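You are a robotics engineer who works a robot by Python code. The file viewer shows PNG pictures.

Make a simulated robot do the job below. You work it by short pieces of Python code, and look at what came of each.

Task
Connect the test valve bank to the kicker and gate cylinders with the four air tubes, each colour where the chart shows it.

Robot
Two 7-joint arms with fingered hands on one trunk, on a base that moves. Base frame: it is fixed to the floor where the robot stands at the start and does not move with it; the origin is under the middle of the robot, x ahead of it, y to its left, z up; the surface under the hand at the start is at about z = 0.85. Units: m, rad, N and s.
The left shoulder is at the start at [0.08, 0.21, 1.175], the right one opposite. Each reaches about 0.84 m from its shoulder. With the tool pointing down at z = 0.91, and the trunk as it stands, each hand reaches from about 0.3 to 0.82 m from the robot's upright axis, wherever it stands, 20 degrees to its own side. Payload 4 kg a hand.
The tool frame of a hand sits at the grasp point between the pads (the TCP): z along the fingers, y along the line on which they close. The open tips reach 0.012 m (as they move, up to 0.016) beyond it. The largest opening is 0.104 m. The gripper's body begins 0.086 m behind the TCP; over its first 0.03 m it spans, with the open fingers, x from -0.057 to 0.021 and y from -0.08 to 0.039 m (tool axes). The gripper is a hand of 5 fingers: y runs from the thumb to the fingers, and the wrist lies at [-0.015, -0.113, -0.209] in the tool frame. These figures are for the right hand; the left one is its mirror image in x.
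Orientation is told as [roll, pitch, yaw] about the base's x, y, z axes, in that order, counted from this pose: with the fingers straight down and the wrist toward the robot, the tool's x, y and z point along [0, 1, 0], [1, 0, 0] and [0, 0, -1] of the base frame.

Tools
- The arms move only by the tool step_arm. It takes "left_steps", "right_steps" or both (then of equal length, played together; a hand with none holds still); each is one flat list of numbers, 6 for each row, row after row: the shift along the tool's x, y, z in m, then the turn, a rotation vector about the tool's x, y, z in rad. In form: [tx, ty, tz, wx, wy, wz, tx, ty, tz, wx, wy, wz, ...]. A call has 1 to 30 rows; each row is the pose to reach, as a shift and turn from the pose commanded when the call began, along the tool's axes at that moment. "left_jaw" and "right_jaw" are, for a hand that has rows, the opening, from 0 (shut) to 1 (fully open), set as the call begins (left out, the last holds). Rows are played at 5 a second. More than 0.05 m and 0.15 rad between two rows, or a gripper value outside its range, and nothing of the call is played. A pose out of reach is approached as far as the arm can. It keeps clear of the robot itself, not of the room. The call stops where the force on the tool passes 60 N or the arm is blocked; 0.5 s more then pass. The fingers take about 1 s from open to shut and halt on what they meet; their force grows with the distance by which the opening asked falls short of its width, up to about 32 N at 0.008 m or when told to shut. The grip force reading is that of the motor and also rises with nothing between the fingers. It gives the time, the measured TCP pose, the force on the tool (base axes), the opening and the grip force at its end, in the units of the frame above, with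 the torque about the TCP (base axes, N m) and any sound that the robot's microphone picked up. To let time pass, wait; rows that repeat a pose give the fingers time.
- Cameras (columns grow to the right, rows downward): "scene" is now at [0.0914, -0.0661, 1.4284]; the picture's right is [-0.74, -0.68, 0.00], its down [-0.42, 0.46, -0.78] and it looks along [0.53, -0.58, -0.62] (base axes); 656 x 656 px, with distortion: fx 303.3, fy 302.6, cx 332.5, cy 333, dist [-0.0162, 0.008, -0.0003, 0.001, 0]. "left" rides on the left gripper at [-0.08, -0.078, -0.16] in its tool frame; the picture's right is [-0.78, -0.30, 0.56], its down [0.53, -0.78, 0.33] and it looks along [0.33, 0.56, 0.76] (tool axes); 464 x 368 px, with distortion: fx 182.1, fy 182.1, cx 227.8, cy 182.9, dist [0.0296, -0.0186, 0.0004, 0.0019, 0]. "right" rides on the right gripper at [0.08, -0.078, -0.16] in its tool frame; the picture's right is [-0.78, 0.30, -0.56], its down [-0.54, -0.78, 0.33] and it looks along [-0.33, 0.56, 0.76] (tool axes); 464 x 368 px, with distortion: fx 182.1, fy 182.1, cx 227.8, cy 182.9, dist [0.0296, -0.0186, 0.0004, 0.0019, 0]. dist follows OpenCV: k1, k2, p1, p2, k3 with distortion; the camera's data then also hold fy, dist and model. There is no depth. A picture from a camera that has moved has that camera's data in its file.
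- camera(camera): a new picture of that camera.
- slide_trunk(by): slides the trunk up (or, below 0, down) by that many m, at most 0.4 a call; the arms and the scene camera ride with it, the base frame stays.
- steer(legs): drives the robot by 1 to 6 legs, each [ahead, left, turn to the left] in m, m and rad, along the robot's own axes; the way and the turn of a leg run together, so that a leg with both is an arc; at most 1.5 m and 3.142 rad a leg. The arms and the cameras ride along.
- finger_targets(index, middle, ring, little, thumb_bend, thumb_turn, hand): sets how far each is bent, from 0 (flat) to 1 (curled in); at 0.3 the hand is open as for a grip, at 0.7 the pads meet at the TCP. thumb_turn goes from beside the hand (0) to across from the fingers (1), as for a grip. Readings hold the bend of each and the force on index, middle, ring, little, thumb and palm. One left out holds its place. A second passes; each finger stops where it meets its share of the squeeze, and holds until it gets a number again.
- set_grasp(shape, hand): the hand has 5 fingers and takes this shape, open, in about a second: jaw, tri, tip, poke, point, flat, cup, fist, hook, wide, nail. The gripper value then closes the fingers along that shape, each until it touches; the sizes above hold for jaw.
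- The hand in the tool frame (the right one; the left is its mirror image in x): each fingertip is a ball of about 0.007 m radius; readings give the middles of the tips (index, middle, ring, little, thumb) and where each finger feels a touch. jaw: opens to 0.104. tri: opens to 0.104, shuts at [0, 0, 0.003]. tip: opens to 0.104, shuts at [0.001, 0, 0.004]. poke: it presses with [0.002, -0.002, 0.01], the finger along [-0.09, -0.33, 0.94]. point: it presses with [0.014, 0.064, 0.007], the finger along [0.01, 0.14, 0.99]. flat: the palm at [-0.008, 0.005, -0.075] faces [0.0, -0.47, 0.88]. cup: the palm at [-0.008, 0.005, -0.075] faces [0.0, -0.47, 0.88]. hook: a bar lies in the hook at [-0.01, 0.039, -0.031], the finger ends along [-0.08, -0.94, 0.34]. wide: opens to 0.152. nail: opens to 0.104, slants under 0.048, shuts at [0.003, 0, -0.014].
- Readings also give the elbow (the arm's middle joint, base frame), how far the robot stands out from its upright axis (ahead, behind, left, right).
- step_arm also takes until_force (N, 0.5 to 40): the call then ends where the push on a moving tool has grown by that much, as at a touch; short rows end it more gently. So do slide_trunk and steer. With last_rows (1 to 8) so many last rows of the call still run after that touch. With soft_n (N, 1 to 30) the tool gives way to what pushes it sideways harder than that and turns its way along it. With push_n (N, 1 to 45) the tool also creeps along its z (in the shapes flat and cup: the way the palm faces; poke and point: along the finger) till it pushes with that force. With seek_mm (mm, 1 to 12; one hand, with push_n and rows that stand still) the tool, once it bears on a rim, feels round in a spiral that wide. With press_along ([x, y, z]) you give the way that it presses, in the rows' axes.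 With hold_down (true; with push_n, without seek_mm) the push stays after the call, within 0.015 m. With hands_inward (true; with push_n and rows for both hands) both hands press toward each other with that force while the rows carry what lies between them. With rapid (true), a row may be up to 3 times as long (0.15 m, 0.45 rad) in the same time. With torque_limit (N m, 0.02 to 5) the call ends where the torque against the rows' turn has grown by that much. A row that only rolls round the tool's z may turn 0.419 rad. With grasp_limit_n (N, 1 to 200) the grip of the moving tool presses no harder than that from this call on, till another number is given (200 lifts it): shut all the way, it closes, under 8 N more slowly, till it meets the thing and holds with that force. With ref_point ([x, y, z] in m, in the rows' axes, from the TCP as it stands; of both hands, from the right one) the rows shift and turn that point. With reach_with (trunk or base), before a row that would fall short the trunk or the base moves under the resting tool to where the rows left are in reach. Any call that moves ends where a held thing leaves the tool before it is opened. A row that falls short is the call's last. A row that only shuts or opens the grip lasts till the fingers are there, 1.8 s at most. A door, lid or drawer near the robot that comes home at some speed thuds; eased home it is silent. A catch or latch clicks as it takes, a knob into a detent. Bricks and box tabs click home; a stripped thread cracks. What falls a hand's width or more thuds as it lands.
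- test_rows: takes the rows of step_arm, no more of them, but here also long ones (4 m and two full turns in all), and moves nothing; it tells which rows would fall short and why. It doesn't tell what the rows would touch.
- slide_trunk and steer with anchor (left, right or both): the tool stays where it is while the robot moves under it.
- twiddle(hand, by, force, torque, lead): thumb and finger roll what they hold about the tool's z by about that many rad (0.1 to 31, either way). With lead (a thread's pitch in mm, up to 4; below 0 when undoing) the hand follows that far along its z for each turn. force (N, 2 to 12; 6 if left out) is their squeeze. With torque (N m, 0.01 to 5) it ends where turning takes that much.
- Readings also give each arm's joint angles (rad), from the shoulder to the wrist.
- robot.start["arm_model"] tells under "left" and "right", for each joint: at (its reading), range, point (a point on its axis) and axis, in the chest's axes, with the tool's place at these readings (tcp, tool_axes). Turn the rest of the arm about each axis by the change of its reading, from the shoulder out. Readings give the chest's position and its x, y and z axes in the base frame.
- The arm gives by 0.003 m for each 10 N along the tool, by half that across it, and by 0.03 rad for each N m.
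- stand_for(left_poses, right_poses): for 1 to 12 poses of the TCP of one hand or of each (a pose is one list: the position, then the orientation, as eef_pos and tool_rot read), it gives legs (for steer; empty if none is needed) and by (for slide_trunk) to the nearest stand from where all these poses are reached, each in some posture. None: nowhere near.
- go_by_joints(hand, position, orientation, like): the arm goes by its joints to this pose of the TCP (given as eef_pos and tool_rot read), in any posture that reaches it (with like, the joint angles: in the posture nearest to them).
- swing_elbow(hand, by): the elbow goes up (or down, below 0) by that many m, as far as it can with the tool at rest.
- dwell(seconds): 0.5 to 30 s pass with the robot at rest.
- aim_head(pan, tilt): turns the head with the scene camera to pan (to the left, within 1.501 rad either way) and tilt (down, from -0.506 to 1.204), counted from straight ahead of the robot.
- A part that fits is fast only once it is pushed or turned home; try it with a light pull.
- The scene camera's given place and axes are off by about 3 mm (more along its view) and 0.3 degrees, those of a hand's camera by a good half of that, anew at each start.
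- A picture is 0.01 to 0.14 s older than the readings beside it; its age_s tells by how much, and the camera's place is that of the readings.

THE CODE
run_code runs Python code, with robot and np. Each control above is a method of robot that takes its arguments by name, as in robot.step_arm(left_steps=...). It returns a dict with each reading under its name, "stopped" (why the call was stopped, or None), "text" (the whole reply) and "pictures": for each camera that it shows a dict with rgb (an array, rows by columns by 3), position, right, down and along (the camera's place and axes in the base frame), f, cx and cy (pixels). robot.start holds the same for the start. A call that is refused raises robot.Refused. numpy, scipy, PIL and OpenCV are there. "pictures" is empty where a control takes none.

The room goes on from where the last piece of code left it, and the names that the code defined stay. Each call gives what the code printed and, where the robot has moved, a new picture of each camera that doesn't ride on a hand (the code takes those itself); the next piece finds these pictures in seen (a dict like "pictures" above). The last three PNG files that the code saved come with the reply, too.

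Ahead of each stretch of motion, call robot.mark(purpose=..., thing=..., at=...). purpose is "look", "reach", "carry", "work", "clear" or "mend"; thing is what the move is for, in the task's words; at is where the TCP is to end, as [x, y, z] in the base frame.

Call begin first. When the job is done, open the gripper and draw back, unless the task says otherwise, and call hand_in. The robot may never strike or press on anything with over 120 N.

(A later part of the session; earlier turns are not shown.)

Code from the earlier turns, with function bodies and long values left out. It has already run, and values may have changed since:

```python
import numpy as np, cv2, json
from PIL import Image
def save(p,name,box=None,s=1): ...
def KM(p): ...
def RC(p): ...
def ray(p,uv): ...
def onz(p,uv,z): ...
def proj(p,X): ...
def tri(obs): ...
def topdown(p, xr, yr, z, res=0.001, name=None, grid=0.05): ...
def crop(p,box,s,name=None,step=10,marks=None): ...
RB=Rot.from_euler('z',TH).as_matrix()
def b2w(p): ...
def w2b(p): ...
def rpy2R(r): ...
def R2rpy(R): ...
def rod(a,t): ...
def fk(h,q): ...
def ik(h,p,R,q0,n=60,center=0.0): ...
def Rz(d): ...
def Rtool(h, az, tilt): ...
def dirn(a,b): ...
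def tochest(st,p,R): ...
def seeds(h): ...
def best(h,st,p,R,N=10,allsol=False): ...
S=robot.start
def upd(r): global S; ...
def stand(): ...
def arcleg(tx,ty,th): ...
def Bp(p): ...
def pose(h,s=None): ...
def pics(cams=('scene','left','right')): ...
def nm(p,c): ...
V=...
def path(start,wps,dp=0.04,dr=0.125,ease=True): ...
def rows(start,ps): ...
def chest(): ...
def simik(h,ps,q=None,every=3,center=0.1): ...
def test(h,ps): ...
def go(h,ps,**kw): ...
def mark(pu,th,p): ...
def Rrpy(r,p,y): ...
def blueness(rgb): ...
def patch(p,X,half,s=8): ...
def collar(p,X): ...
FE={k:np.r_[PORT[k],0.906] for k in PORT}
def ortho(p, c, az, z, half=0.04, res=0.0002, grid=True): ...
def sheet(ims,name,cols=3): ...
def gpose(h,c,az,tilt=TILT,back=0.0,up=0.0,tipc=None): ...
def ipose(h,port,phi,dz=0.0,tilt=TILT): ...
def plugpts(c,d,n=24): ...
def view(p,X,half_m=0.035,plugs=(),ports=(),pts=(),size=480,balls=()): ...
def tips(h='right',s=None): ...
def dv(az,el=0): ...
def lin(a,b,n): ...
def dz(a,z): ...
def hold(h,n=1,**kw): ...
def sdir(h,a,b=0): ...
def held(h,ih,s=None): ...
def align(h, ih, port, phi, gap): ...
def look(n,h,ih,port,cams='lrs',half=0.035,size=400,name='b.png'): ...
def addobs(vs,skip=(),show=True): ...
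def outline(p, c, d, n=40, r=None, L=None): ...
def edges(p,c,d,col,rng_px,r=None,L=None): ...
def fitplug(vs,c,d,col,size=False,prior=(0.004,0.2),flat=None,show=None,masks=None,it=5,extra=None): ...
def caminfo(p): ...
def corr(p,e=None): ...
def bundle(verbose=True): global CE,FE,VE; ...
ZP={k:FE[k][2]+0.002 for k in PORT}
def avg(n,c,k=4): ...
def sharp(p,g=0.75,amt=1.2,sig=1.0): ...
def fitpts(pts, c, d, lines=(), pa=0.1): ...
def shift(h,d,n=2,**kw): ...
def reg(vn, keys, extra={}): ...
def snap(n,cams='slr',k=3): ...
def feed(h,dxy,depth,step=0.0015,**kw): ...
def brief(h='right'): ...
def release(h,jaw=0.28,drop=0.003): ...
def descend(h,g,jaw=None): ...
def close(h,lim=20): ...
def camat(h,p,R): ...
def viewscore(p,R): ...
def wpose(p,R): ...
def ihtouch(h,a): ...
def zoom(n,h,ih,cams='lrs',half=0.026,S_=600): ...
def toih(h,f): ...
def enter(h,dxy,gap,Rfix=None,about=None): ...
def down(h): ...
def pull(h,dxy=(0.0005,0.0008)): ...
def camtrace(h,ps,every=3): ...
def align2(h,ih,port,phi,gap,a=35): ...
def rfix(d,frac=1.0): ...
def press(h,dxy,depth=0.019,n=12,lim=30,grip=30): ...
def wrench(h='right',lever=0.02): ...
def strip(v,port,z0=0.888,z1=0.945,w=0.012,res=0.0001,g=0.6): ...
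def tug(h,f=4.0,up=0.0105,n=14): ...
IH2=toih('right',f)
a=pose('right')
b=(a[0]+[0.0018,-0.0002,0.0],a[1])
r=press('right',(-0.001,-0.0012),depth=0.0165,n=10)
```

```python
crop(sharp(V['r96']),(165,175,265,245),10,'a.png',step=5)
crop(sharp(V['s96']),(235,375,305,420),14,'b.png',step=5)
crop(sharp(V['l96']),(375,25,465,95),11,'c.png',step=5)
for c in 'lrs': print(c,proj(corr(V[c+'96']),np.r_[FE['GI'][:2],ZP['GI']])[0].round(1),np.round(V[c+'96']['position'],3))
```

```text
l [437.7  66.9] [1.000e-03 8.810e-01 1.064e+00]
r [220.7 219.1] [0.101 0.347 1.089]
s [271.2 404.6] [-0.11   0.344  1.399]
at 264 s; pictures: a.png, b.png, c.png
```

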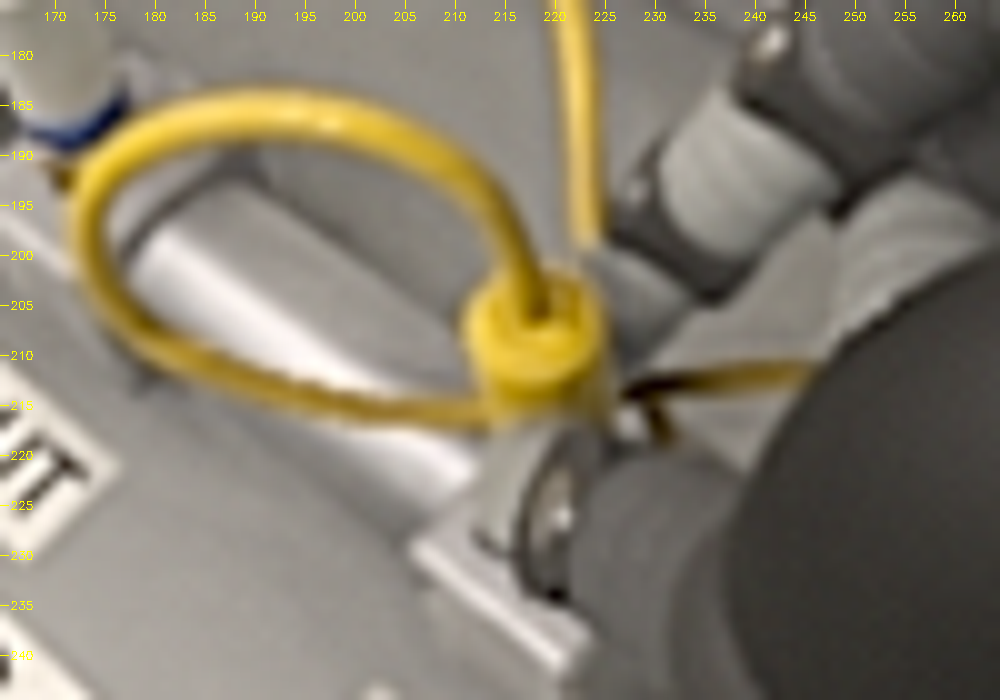

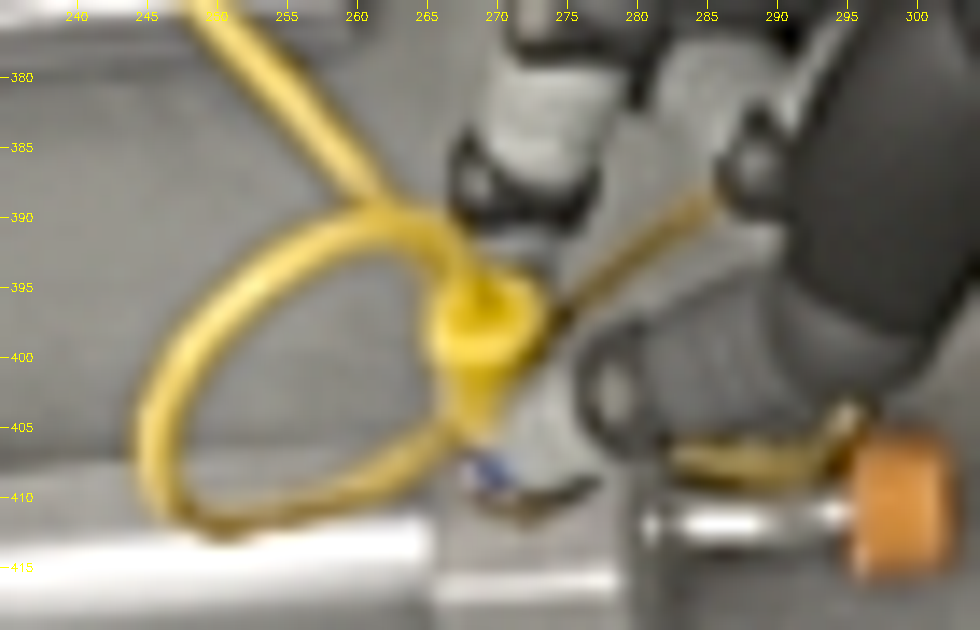

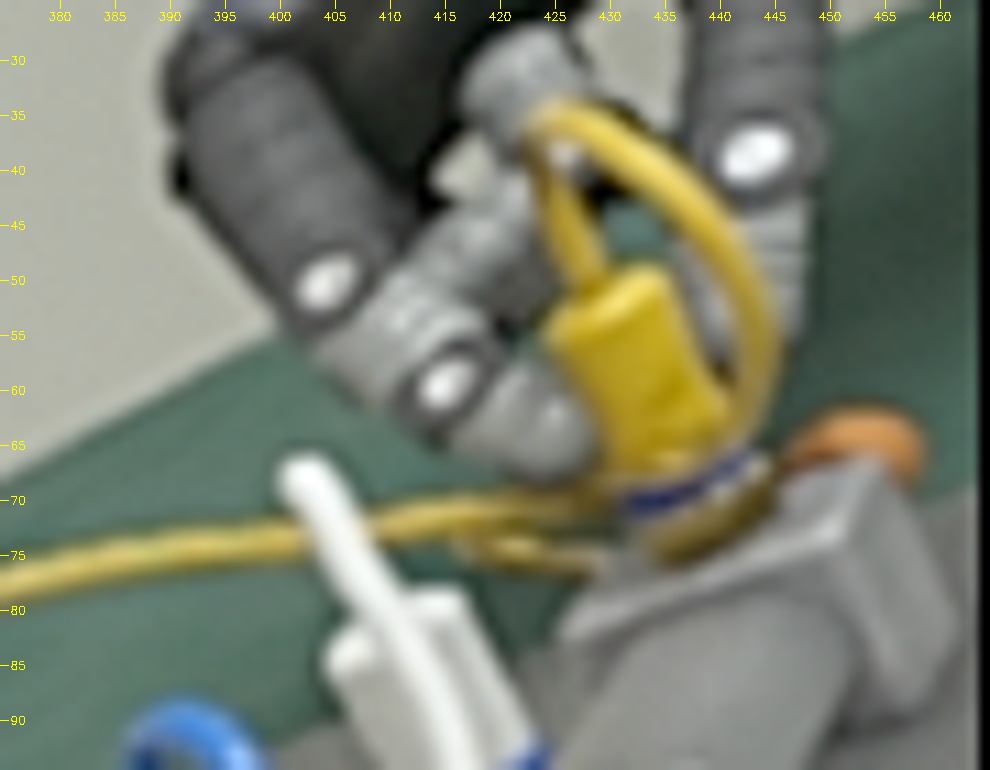

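```python
from scipy.interpolate import CubicSpline
cr=np.array([(173.2,197),(175,205),(180,209.5),(190,213),(200,215.3),(210,216.2),(220,215.0),(229,213.3),(235,212.5),(245,211.8)])
cs=np.array([(245.5,405),(246.7,409.5),(250,411.6),(255,411.2),(260,409.3),(265,406.5),(270,402),(274.5,397.3),(280,393),(285,389)])
cl=np.array([(442,49),(444,55),(442.5,61),(440,64.3),(435,66.8),(430,68.5),(425,70.3),(418,73)])
def dense(c):
    t=np.r_[0,np.cumsum(np.linalg.norm(np.diff(c,axis=0),axis=1))]; return CubicSpline(t,c)(np.linspace(0,t[-1],400))
ds,dl=dense(cs),dense(cl)
for uv in dense(cr)[::25]:
    zs=np.arange(0.86,0.95,0.0005); X=np.array([onz(corr(V['r96']),uv,z) for z in zs]).reshape(-1,3)
    es=np.min(np.linalg.norm(proj(corr(V['s96']),X)[:,None]-ds[None],axis=2),1)
    el=np.min(np.linalg.norm(proj(corr(V['l96']),X)[:,None]-dl[None],axis=2),1)
    i=np.argmin(es**2+el**2); j=np.argmin(es); k=np.argmin(el)
    print(uv.round(1),'both',((X[i]-np.r_[FE['GI'][:2],ZP['GI']])*1000).round(1),es[i].round(1),el[i].round(1),'| scene z',((X[j][2]-ZP['GI'])*1000).round(1),'left z',((X[k][2]-ZP['GI'])*1000).round(1))
```

```text
[173.2 197. ] both [-22.5  37.   39. ] 1.3 3.1 | scene z 42.5 left z 20.0
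[173.6 202.2] both [-25.4  35.   35. ] 1.1 0.9 | scene z 38.0 left z 21.0
[176.2 206.5] both [-25.8  33.3  29. ] 1.3 1.7 | scene z 33.0 left z 24.5
[180.3 209.7] both [-24.8  30.2  24.5] 0.9 2.2 | scene z 28.5 left z 22.5
[185.  211.6] both [-22.8  26.4  21.5] 0.4 1.9 | scene z 24.5 left z 21.0
[189.9 213. ] both [-20.4  21.9  20. ] 0.1 1.1 | scene z 20.5 left z 20.0
[194.8 214.2] both [-17.9  17.5  18.5] 0.0 0.2 | scene z 18.5 left z 19.0
[199.8 215.3] both [-16.8  10.1  22.5] 0.1 0.1 | scene z 18.5 left z 12.5
[204.8 216. ] both [-15.   4.  25.] 0.2 0.0 | scene z 21.5 left z 25.0
[209.9 216.2] both [-6.3  9.6  5.5] 0.3 0.1 | scene z 9.5 left z 5.5
[215.  215.8] both [-2.1  6.1  4. ] 0.2 0.0 | scene z -7.5 left z 4.0
[220. 215.] both [2.4 2.6 3. ] 0.1 0.0 | scene z -0.5 left z 3.0
[225. 214.] both [ 7.1 -0.7  2. ] 0.1 0.1 | scene z -0.5 left z 2.0
[230.  213.1] both [11.5 -4.3  1.5] 0.2 0.1 | scene z -3.0 left z 1.5
[235.1 212.5] both [16.1 -7.8  0. ] 0.1 0.2 | scene z -5.5 left z 0.5
[240.1 212.1] both [ 20.4 -11.8  -1. ] 0.1 0.1 | scene z 7.0 left z -1.0
at 264 s; pictures: none, as the robot has not moved
```

```python
print({k:S[k] for k in S if k.startswith('right_') and ('bend' in k or 'finger' in k)})
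a=pose('right'); P96=a
mark('mend','yellow tube caught under its plug at GATE IN',a[0]+[0,0,0.005])
shift('right',(0.001,0.0012,0.017),5); wrench(); print('rose',pose('right')[0][2]-a[0][2])
snap(97); V['l97']['ve']=V['l86']['ve']; V['s97']['ve']=V['s86']['ve']
crop(sharp(V['r97']),(165,175,265,245),10,'a.png',step=5)
crop(sharp(V['l97']),(375,25,465,95),11,'c.png',step=5)
Image.fromarray(np.hstack([strip('l97',k) for k in ['GI','GO','D']]+[strip('l96','GI')])).save('b.png')
t,R=pose('right'); G=np.r_[FE['GI'][:2],ZP['GI']]
for nm_,v in [('ring.7',(-0.027,0.008,0)),('ring.5',(-0.0275,0.036,0.007)),('ring.3',(-0.028,0.06,0)),('mid.7',(-0.011,0.007,0.004))]: print(nm_,((t+R@np.array(v)-G)*1000).round(1))
```

```text
{'right_bend': [0.66, 1.0, 1.0, 1.0, 0.67, 1.0], 'right_finger forces': [32.0, 0.1, 0.1, 0.0, 31.0, 0.0], 'right_fingertips': [[0.0011, 0.0109, 0.0053], [-0.0084, -0.0043, -0.0593], [-0.0248, -0.0039, -0.0656], [-0.0378, -0.0051, -0.0709], [0.0016, -0.0105, 0.0022]]}
right t 265.8 pos [0.1605 0.4235 0.9253] z [-0.232  0.608 -0.759] F [-0.3 -2.1 -5.2] w 0.0042 g 30.3 ff [24.0, 0.1, 0.0, 0.0, 24.9, 0.0] q [0.724, 1.08, -1.665, 2.051, 0.833, -0.813, 1.271] elb [ 0.05 -0.05  1.02] HEARD None
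F [-0.3 -2.1 -5.2] T [-0.071  0.013  0.   ] M grip [-0.049  0.015 -0.002] M hole [-0.008  0.009 -0.002]
rose 0.0048000000000000265
ring.7 [ 17.1 -19.3   2.4]
ring.5 [41.6 -5.  -2.9]
ring.3 [65.7 -0.7  2.4]
mid.7 [10.6 -6.   9.7]
at 266 s; pictures: scene, a.png, c.png, b.png
```

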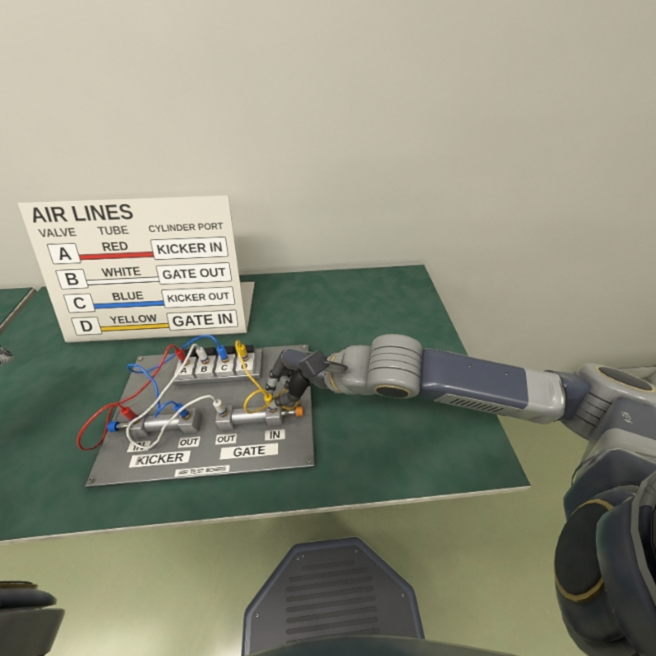

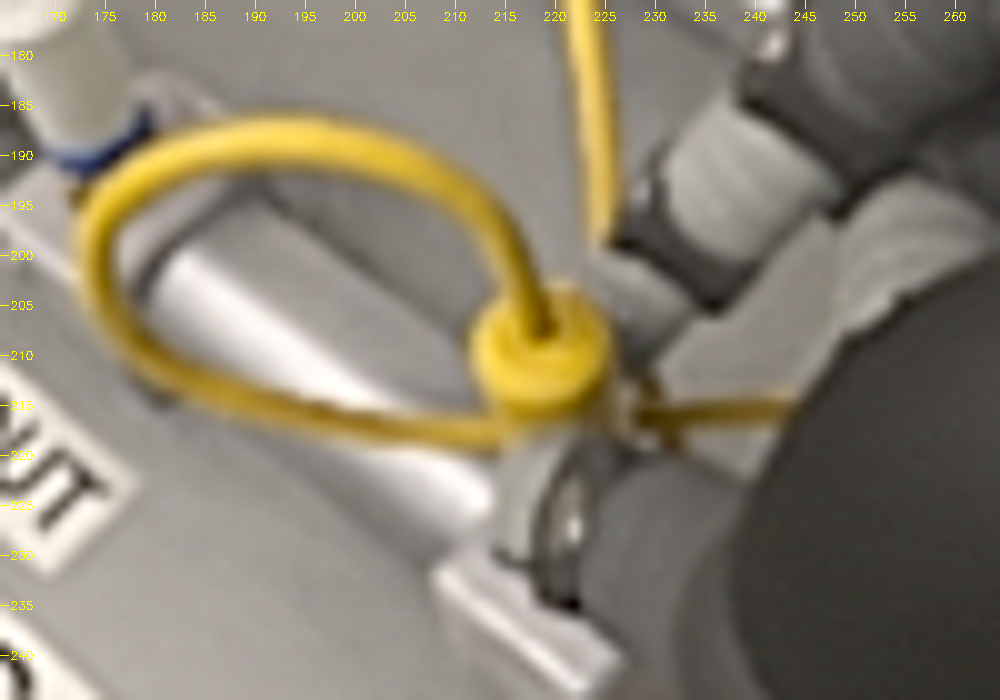

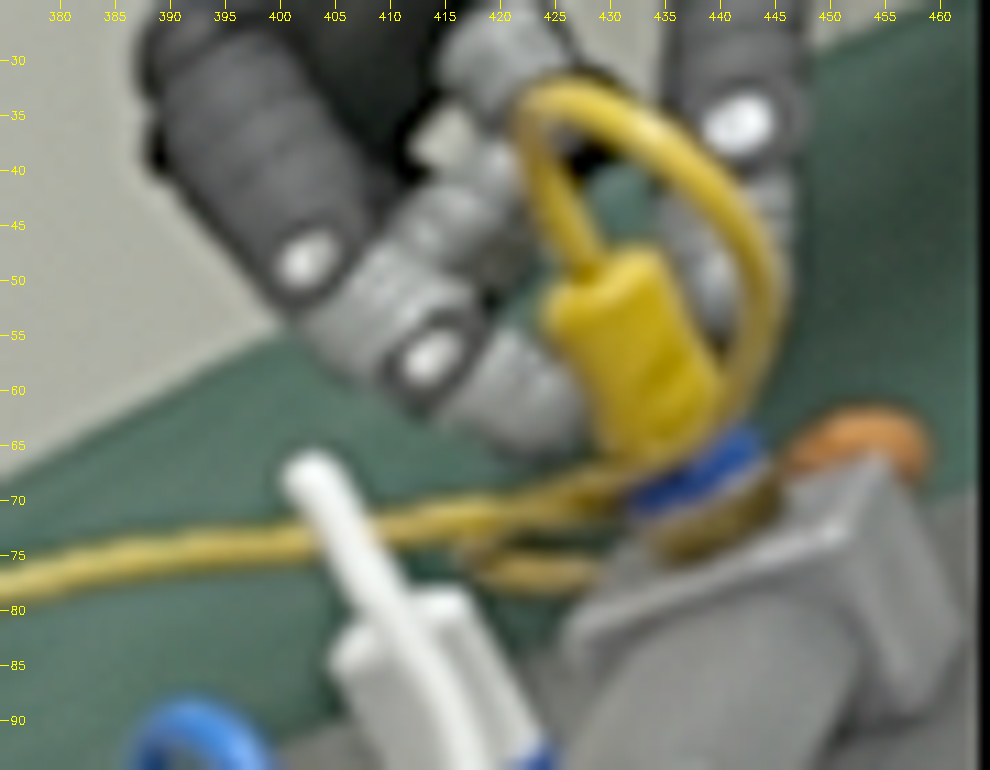

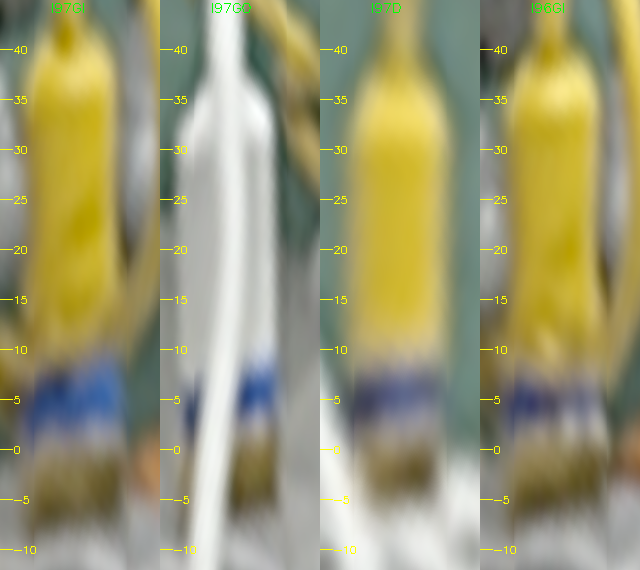

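```python
r=upd(robot.finger_targets(ring=0.5,hand='right')); brief('right'); print(S['right_bend'],S['right_fingertips'],S.get('right_touch'))
t,R=pose('right'); print(((t+R@np.array(S['right_fingertips'][2])-G)*1000).round(1))
snap(98); V['l98']['ve']=V['l86']['ve']; V['s98']['ve']=V['s86']['ve']
crop(sharp(V['r98']),(165,175,265,245),10,'a.png',step=5)
crop(sharp(V['s98']),(235,365,315,420),12,'b.png',step=5)
crop(sharp(V['l98']),(375,25,465,95),11,'c.png',step=5)
```

```text
right t 267.1 pos [0.1612 0.4224 0.9268] z [-0.234  0.612 -0.756] F [-0.9 -1.2 -3.4] w 0.0058 g 27.7 ff [26.9, 0.0, 0.1, 0.0, 27.5, 0.0] q [0.724, 1.082, -1.663, 2.051, 0.836, -0.812, 1.269] elb [ 0.05 -0.05  1.02] HEARD None
[0.66, 1.0, 0.85, 1.0, 0.67, 1.0] [[0.0014, 0.0106, 0.0041], [-0.0084, -0.0043, -0.0593], [-0.0273, -0.0022, -0.0393], [-0.0378, -0.0051, -0.0709], [0.0003, -0.0095, 0.0018]] [[0.0007, 0.007, 0.0046], None, None, None, [0.0012, -0.0065, 0.0029]]
[ 17.6 -48.3  33.1]
at 267 s; pictures: scene, a.png, b.png, c.png
```

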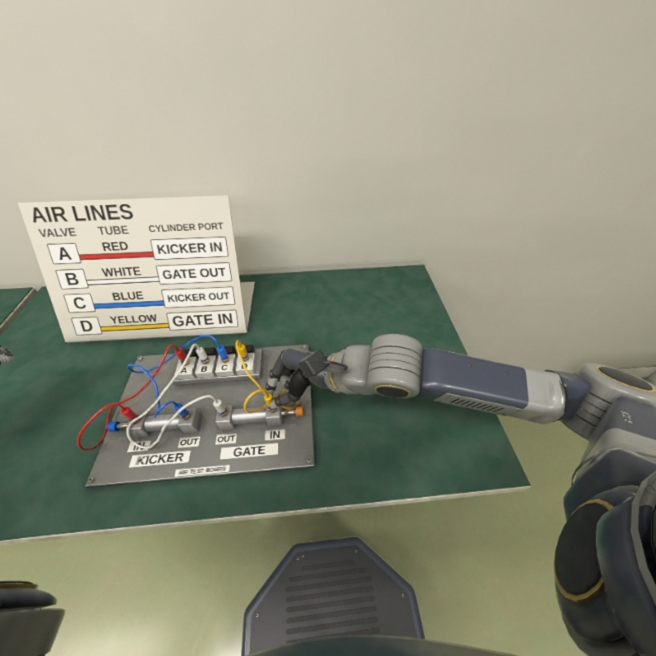

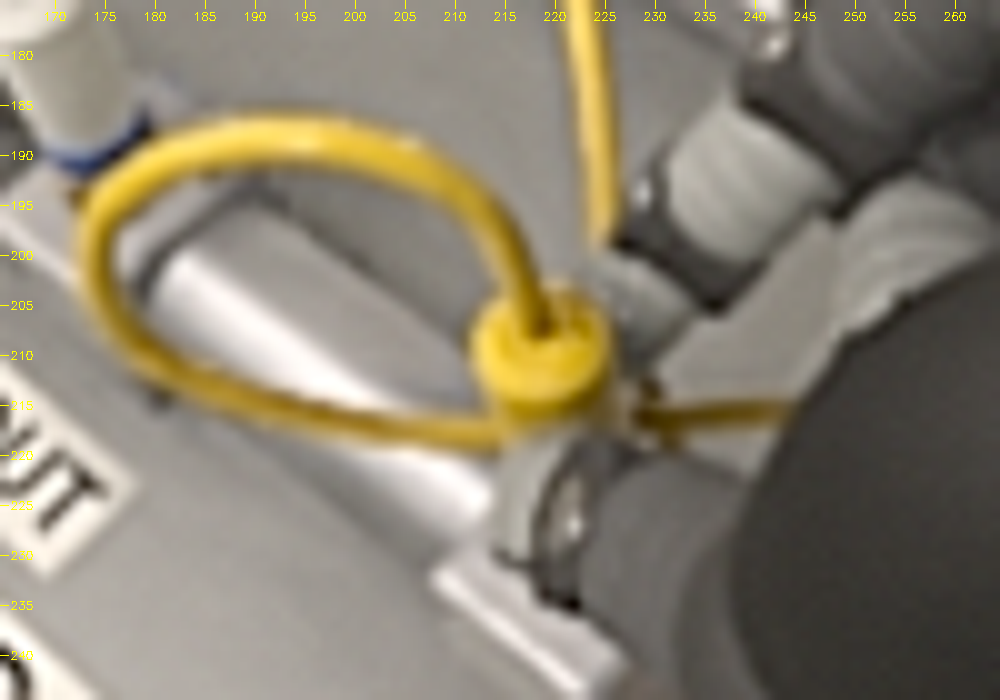

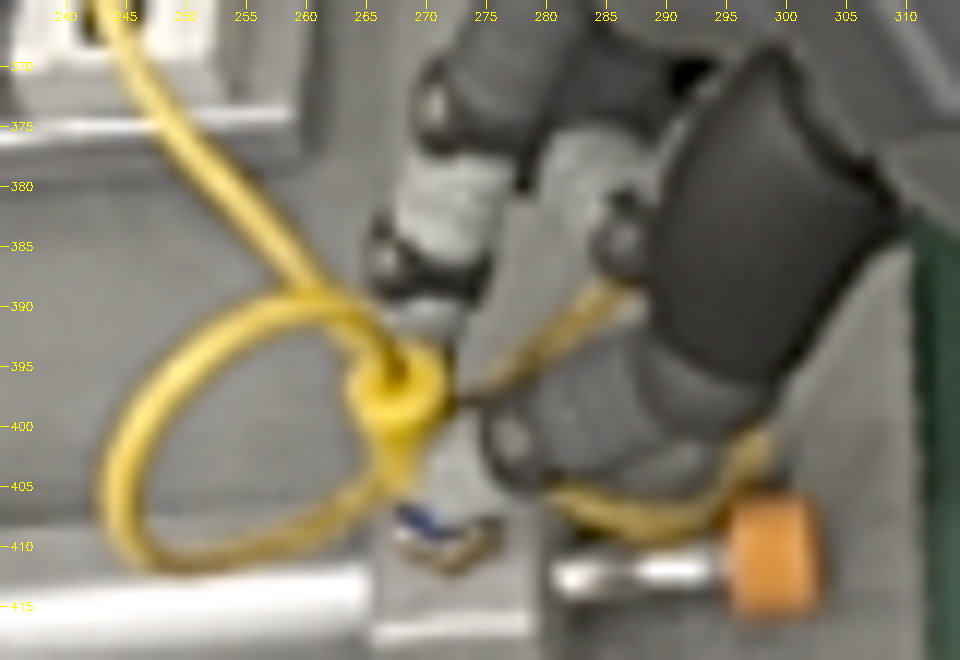

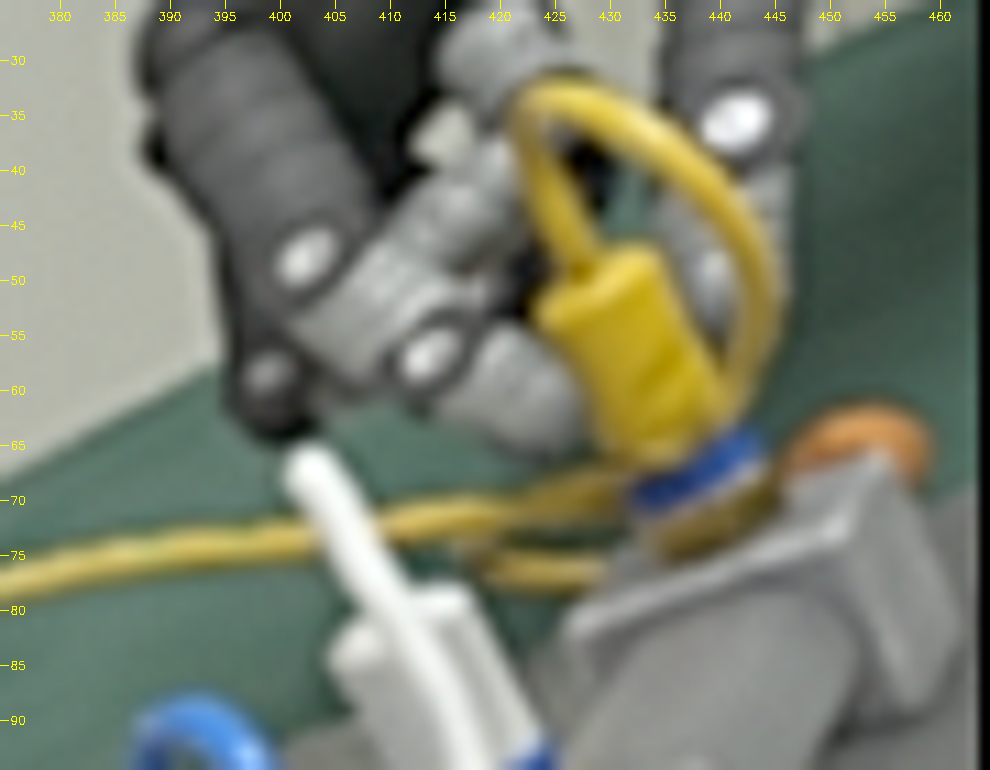

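```python
print(S['text'][-600:])
r=upd(robot.finger_targets(ring=0.5,hand='right')); brief('right'); print(S['right_bend'],S['right_fingertips'],S.get('right_touch'))
t,R=pose('right'); print(((t+R@np.array(S['right_fingertips'][2])-G)*1000).round(1))
snap(99); V['l99']['ve']=V['l86']['ve']; V['s99']['ve']=V['s86']['ve']
crop(sharp(V['r99']),(165,175,265,245),10,'a.png',step=5)
crop(sharp(V['s99']),(235,365,315,420),12,'b.png',step=5)
crop(sharp(V['l99']),(375,25,465,95),11,'c.png',step=5)
```

```text
41], [-0.0084, -0.0043, -0.0593], [-0.0273, -0.0022, -0.0393], [-0.0378, -0.0051, -0.0709], [0.0003, -0.0095, 0.0018]]
right_touch: [[0.0007, 0.007, 0.0046], -, -, -, [0.0012, -0.0065, 0.0029]]
right_joint angles: [0.724, 1.082, -1.663, 2.051, 0.836, -0.812, 1.269]
right_elbow: [0.3755, -0.1466, 1.023]
trunk travel left (down, up): [-0.535, 0.305]
robot x, y, heading: [0.8481, -0.0546, -1.965]
stands out: [0.465, 0.27, 0.7, 0.469]
chest position: [0.8488, -0.0569, 1.1597]
chest axes: [[-0.3873, -0.922, -0.0019], [0.922, -0.3873, -0.0009], [0.0001, -0.0021, 1.0]]
head pan, tilt: [-0.099, 0.852]
right t 268.2 pos [0.1612 0.4223 0.9268] z [-0.234  0.612 -0.756] F [-1.4 -0.9 -2.7] w 0.0058 g 27.3 ff [27.0, 0.1, 0.0, 0.0, 27.6, 0.1] q [0.724, 1.082, -1.663, 2.051, 0.836, -0.812, 1.269] elb [ 0.05 -0.05  1.02] HEARD None
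[0.66, 1.0, 0.72, 1.0, 0.67, 1.0] [[0.0014, 0.0106, 0.0041], [-0.0084, -0.0043, -0.0593], [-0.0265, 0.0149, -0.017], [-0.0378, -0.0051, -0.0709], [0.0003, -0.0095, 0.0018]] [[0.0007, 0.0078, 0.0049], None, None, None, [0.0017, -0.0065, 0.0034]]
[ 28.1 -27.9  17. ]
at 268 s; pictures: scene, a.png, b.png, c.png
```

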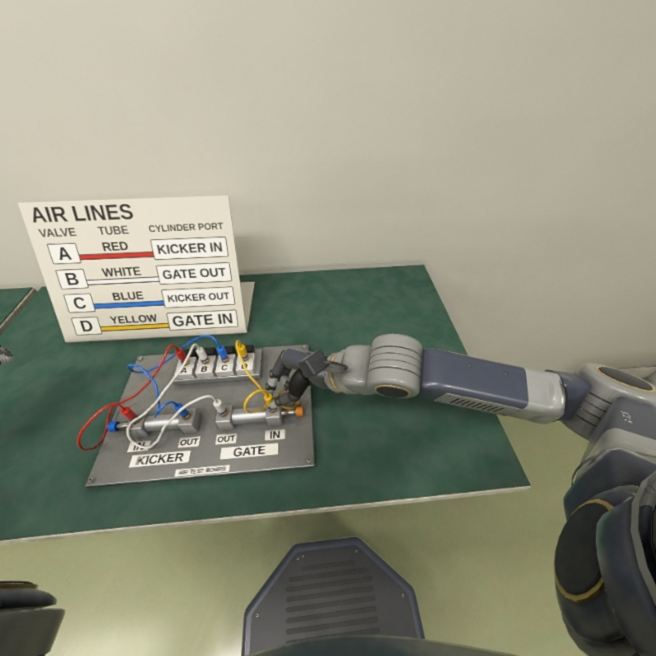

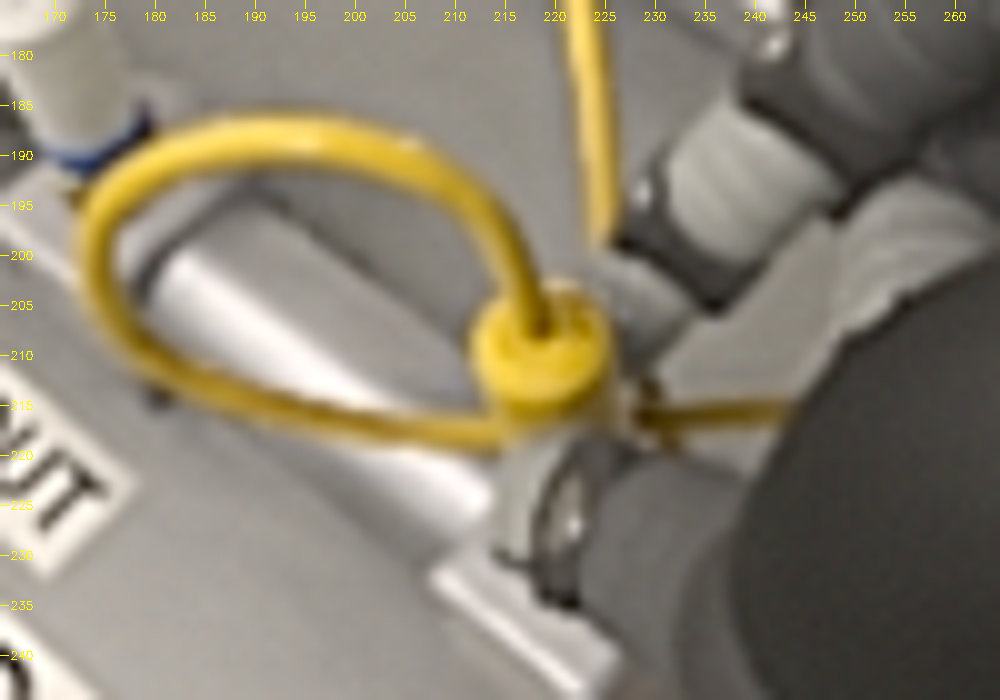

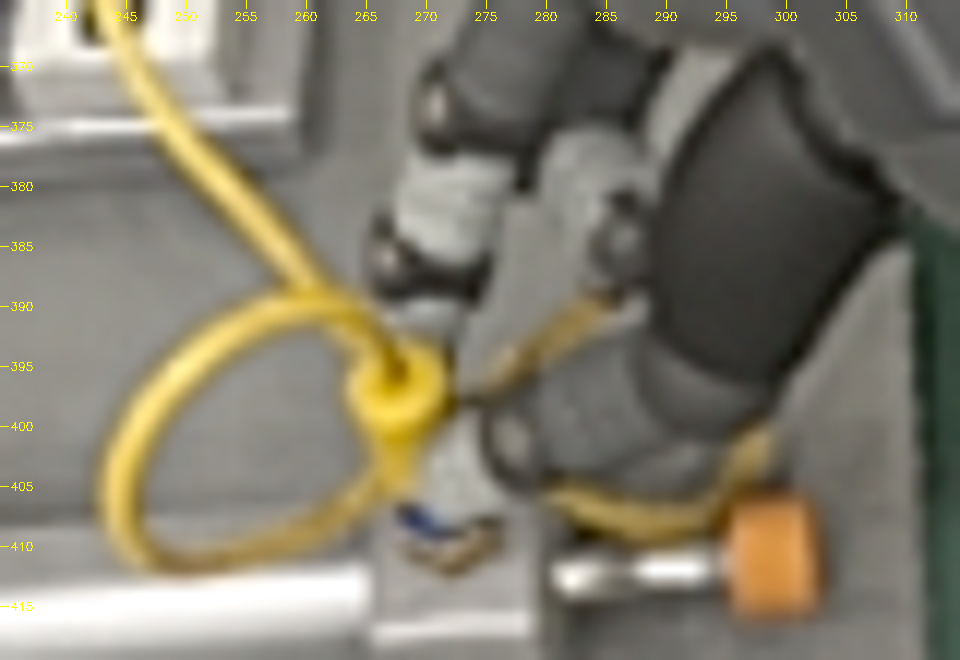

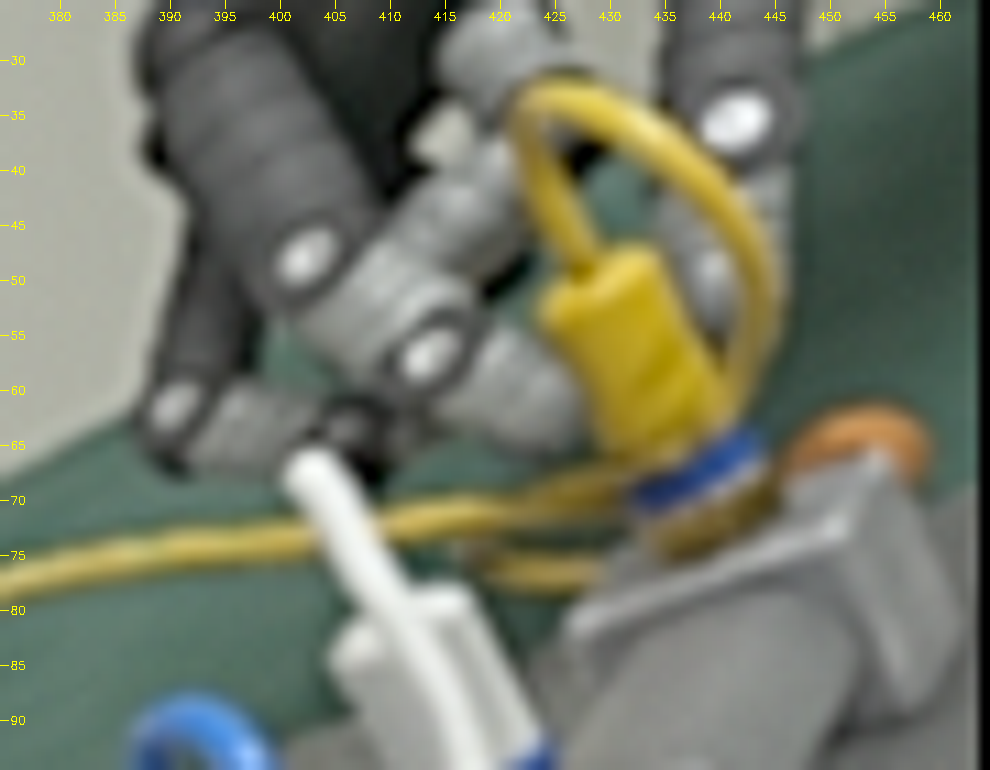

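```python
def ring(b):
    r=upd(robot.finger_targets(ring=b,hand='right')); t,R=pose('right')
    print(S['t'],S['right_bend'],S['right_fingertips'][2],S['right_finger forces'],S.get('right_touch'),((t+R@np.array(S['right_fingertips'][2])-G)*1000).round(1),(np.array(S['right_wrist_force'])@RB).round(1))
def shots(n):
    snap(n); V['l%d'%n]['ve']=V['l86']['ve']; V['s%d'%n]['ve']=V['s86']['ve']
    crop(sharp(V['r%d'%n]),(165,175,265,245),10,'a.png',step=5)
    crop(sharp(V['s%d'%n]),(235,365,315,420),12,'b.png',step=5)
    crop(sharp(V['l%d'%n]),(375,25,465,95),11,'c.png',step=5)
ring(0.7); shots(100)
```

```text
269.1 [0.66, 1.0, 0.75, 1.0, 0.67, 1.0] [-0.0264, -0.0004, -0.0121] [27.0, 0.1, 0.1, 0.0, 27.5, 0.0] [[0.0008, 0.0065, 0.0052], None, None, None, [0.0012, -0.006, 0.0028]] [ 12.7 -30.5  13.2] [-0.  -0.8 -1.9]
at 269 s; pictures: scene, a.png, b.png, c.png
```

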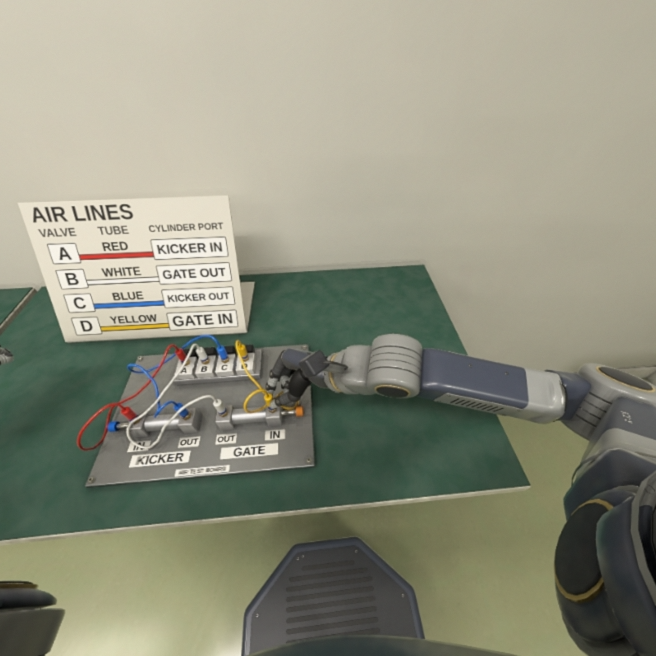

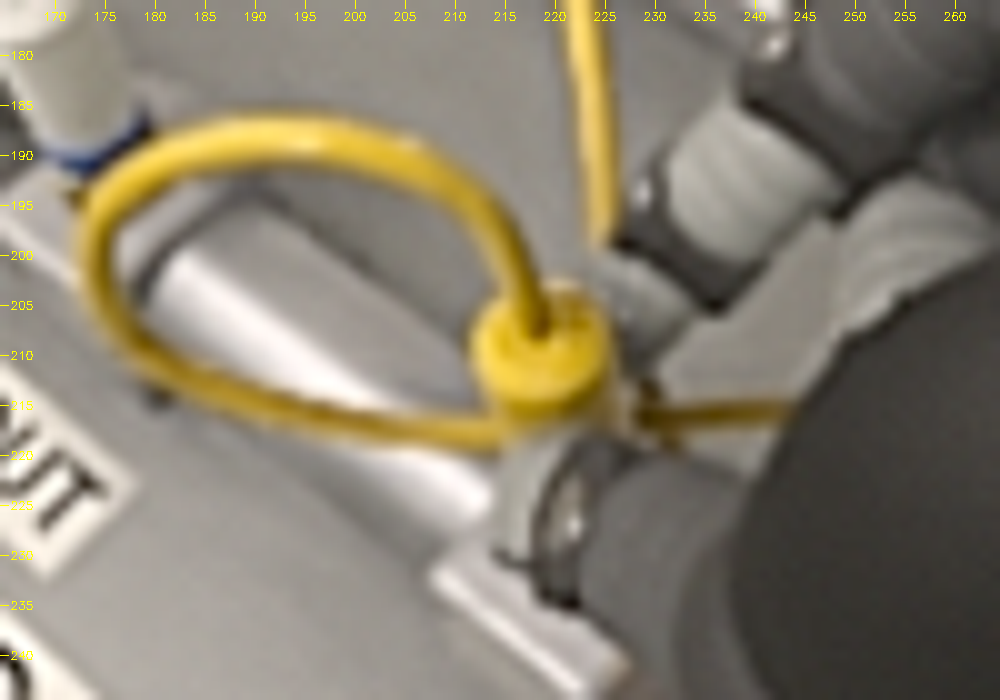

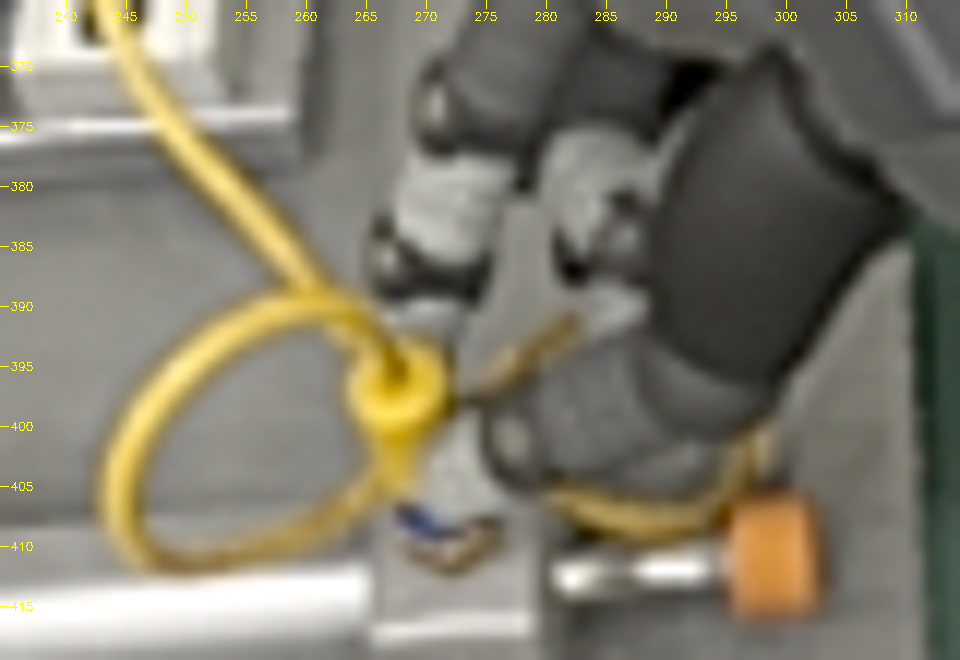

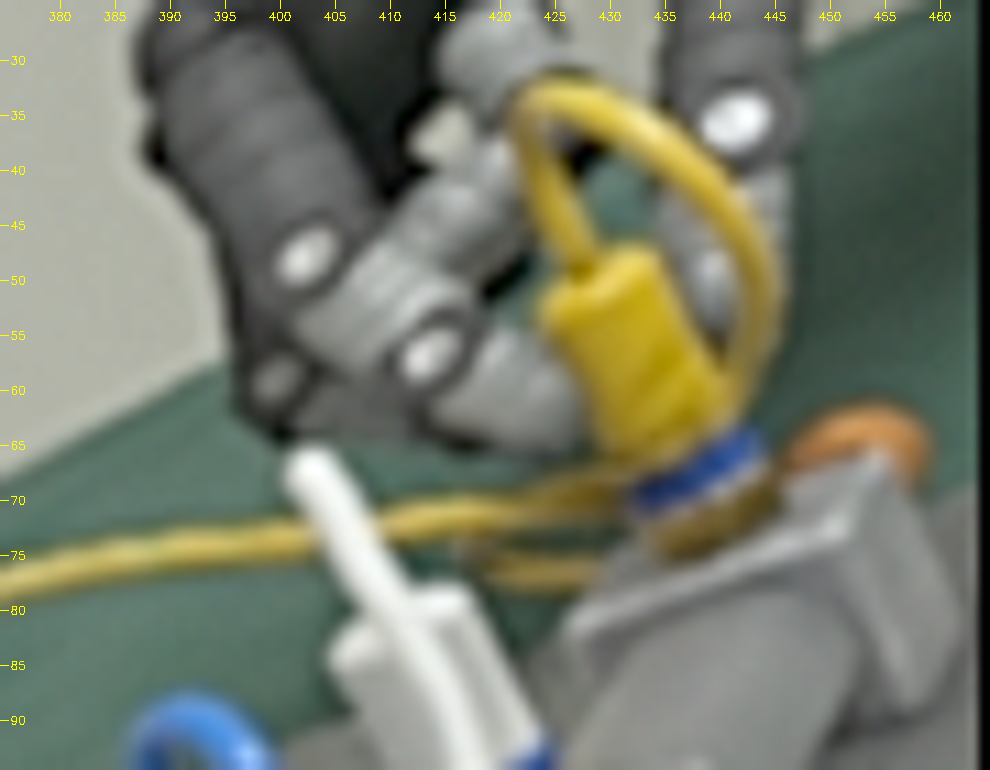

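```python
ring(0.68)
t,R=pose('right'); tp=(t+R@np.array(S['right_fingertips'][2])-G)*1000
if tp[2]<7: ring(0.5)
shots(101)
```

```text
270.0 [0.66, 1.0, 0.7, 1.0, 0.67, 1.0] [-0.0275, 0.0077, -0.0019] [27.0, 0.0, 0.0, 0.1, 27.5, 0.0] [[0.0014, 0.0071, 0.0053], None, None, None, [0.0006, -0.0056, 0.0027]] [ 18.1 -22.    4.9] [-1.7 -0.3 -2.6]
270.9 [0.66, 1.0, 0.51, 1.0, 0.67, 1.0] [-0.0278, 0.0329, 0.0003] [27.0, 0.0, 0.0, 0.0, 27.5, 0.1] [[0.0007, 0.0069, 0.0057], None, None, None, [0.0008, -0.0064, 0.0025]] [ 41.1 -11.5   3.3] [-0.4 -0.7 -2.1]
at 271 s; pictures: scene, a.png, b.png, c.png
```

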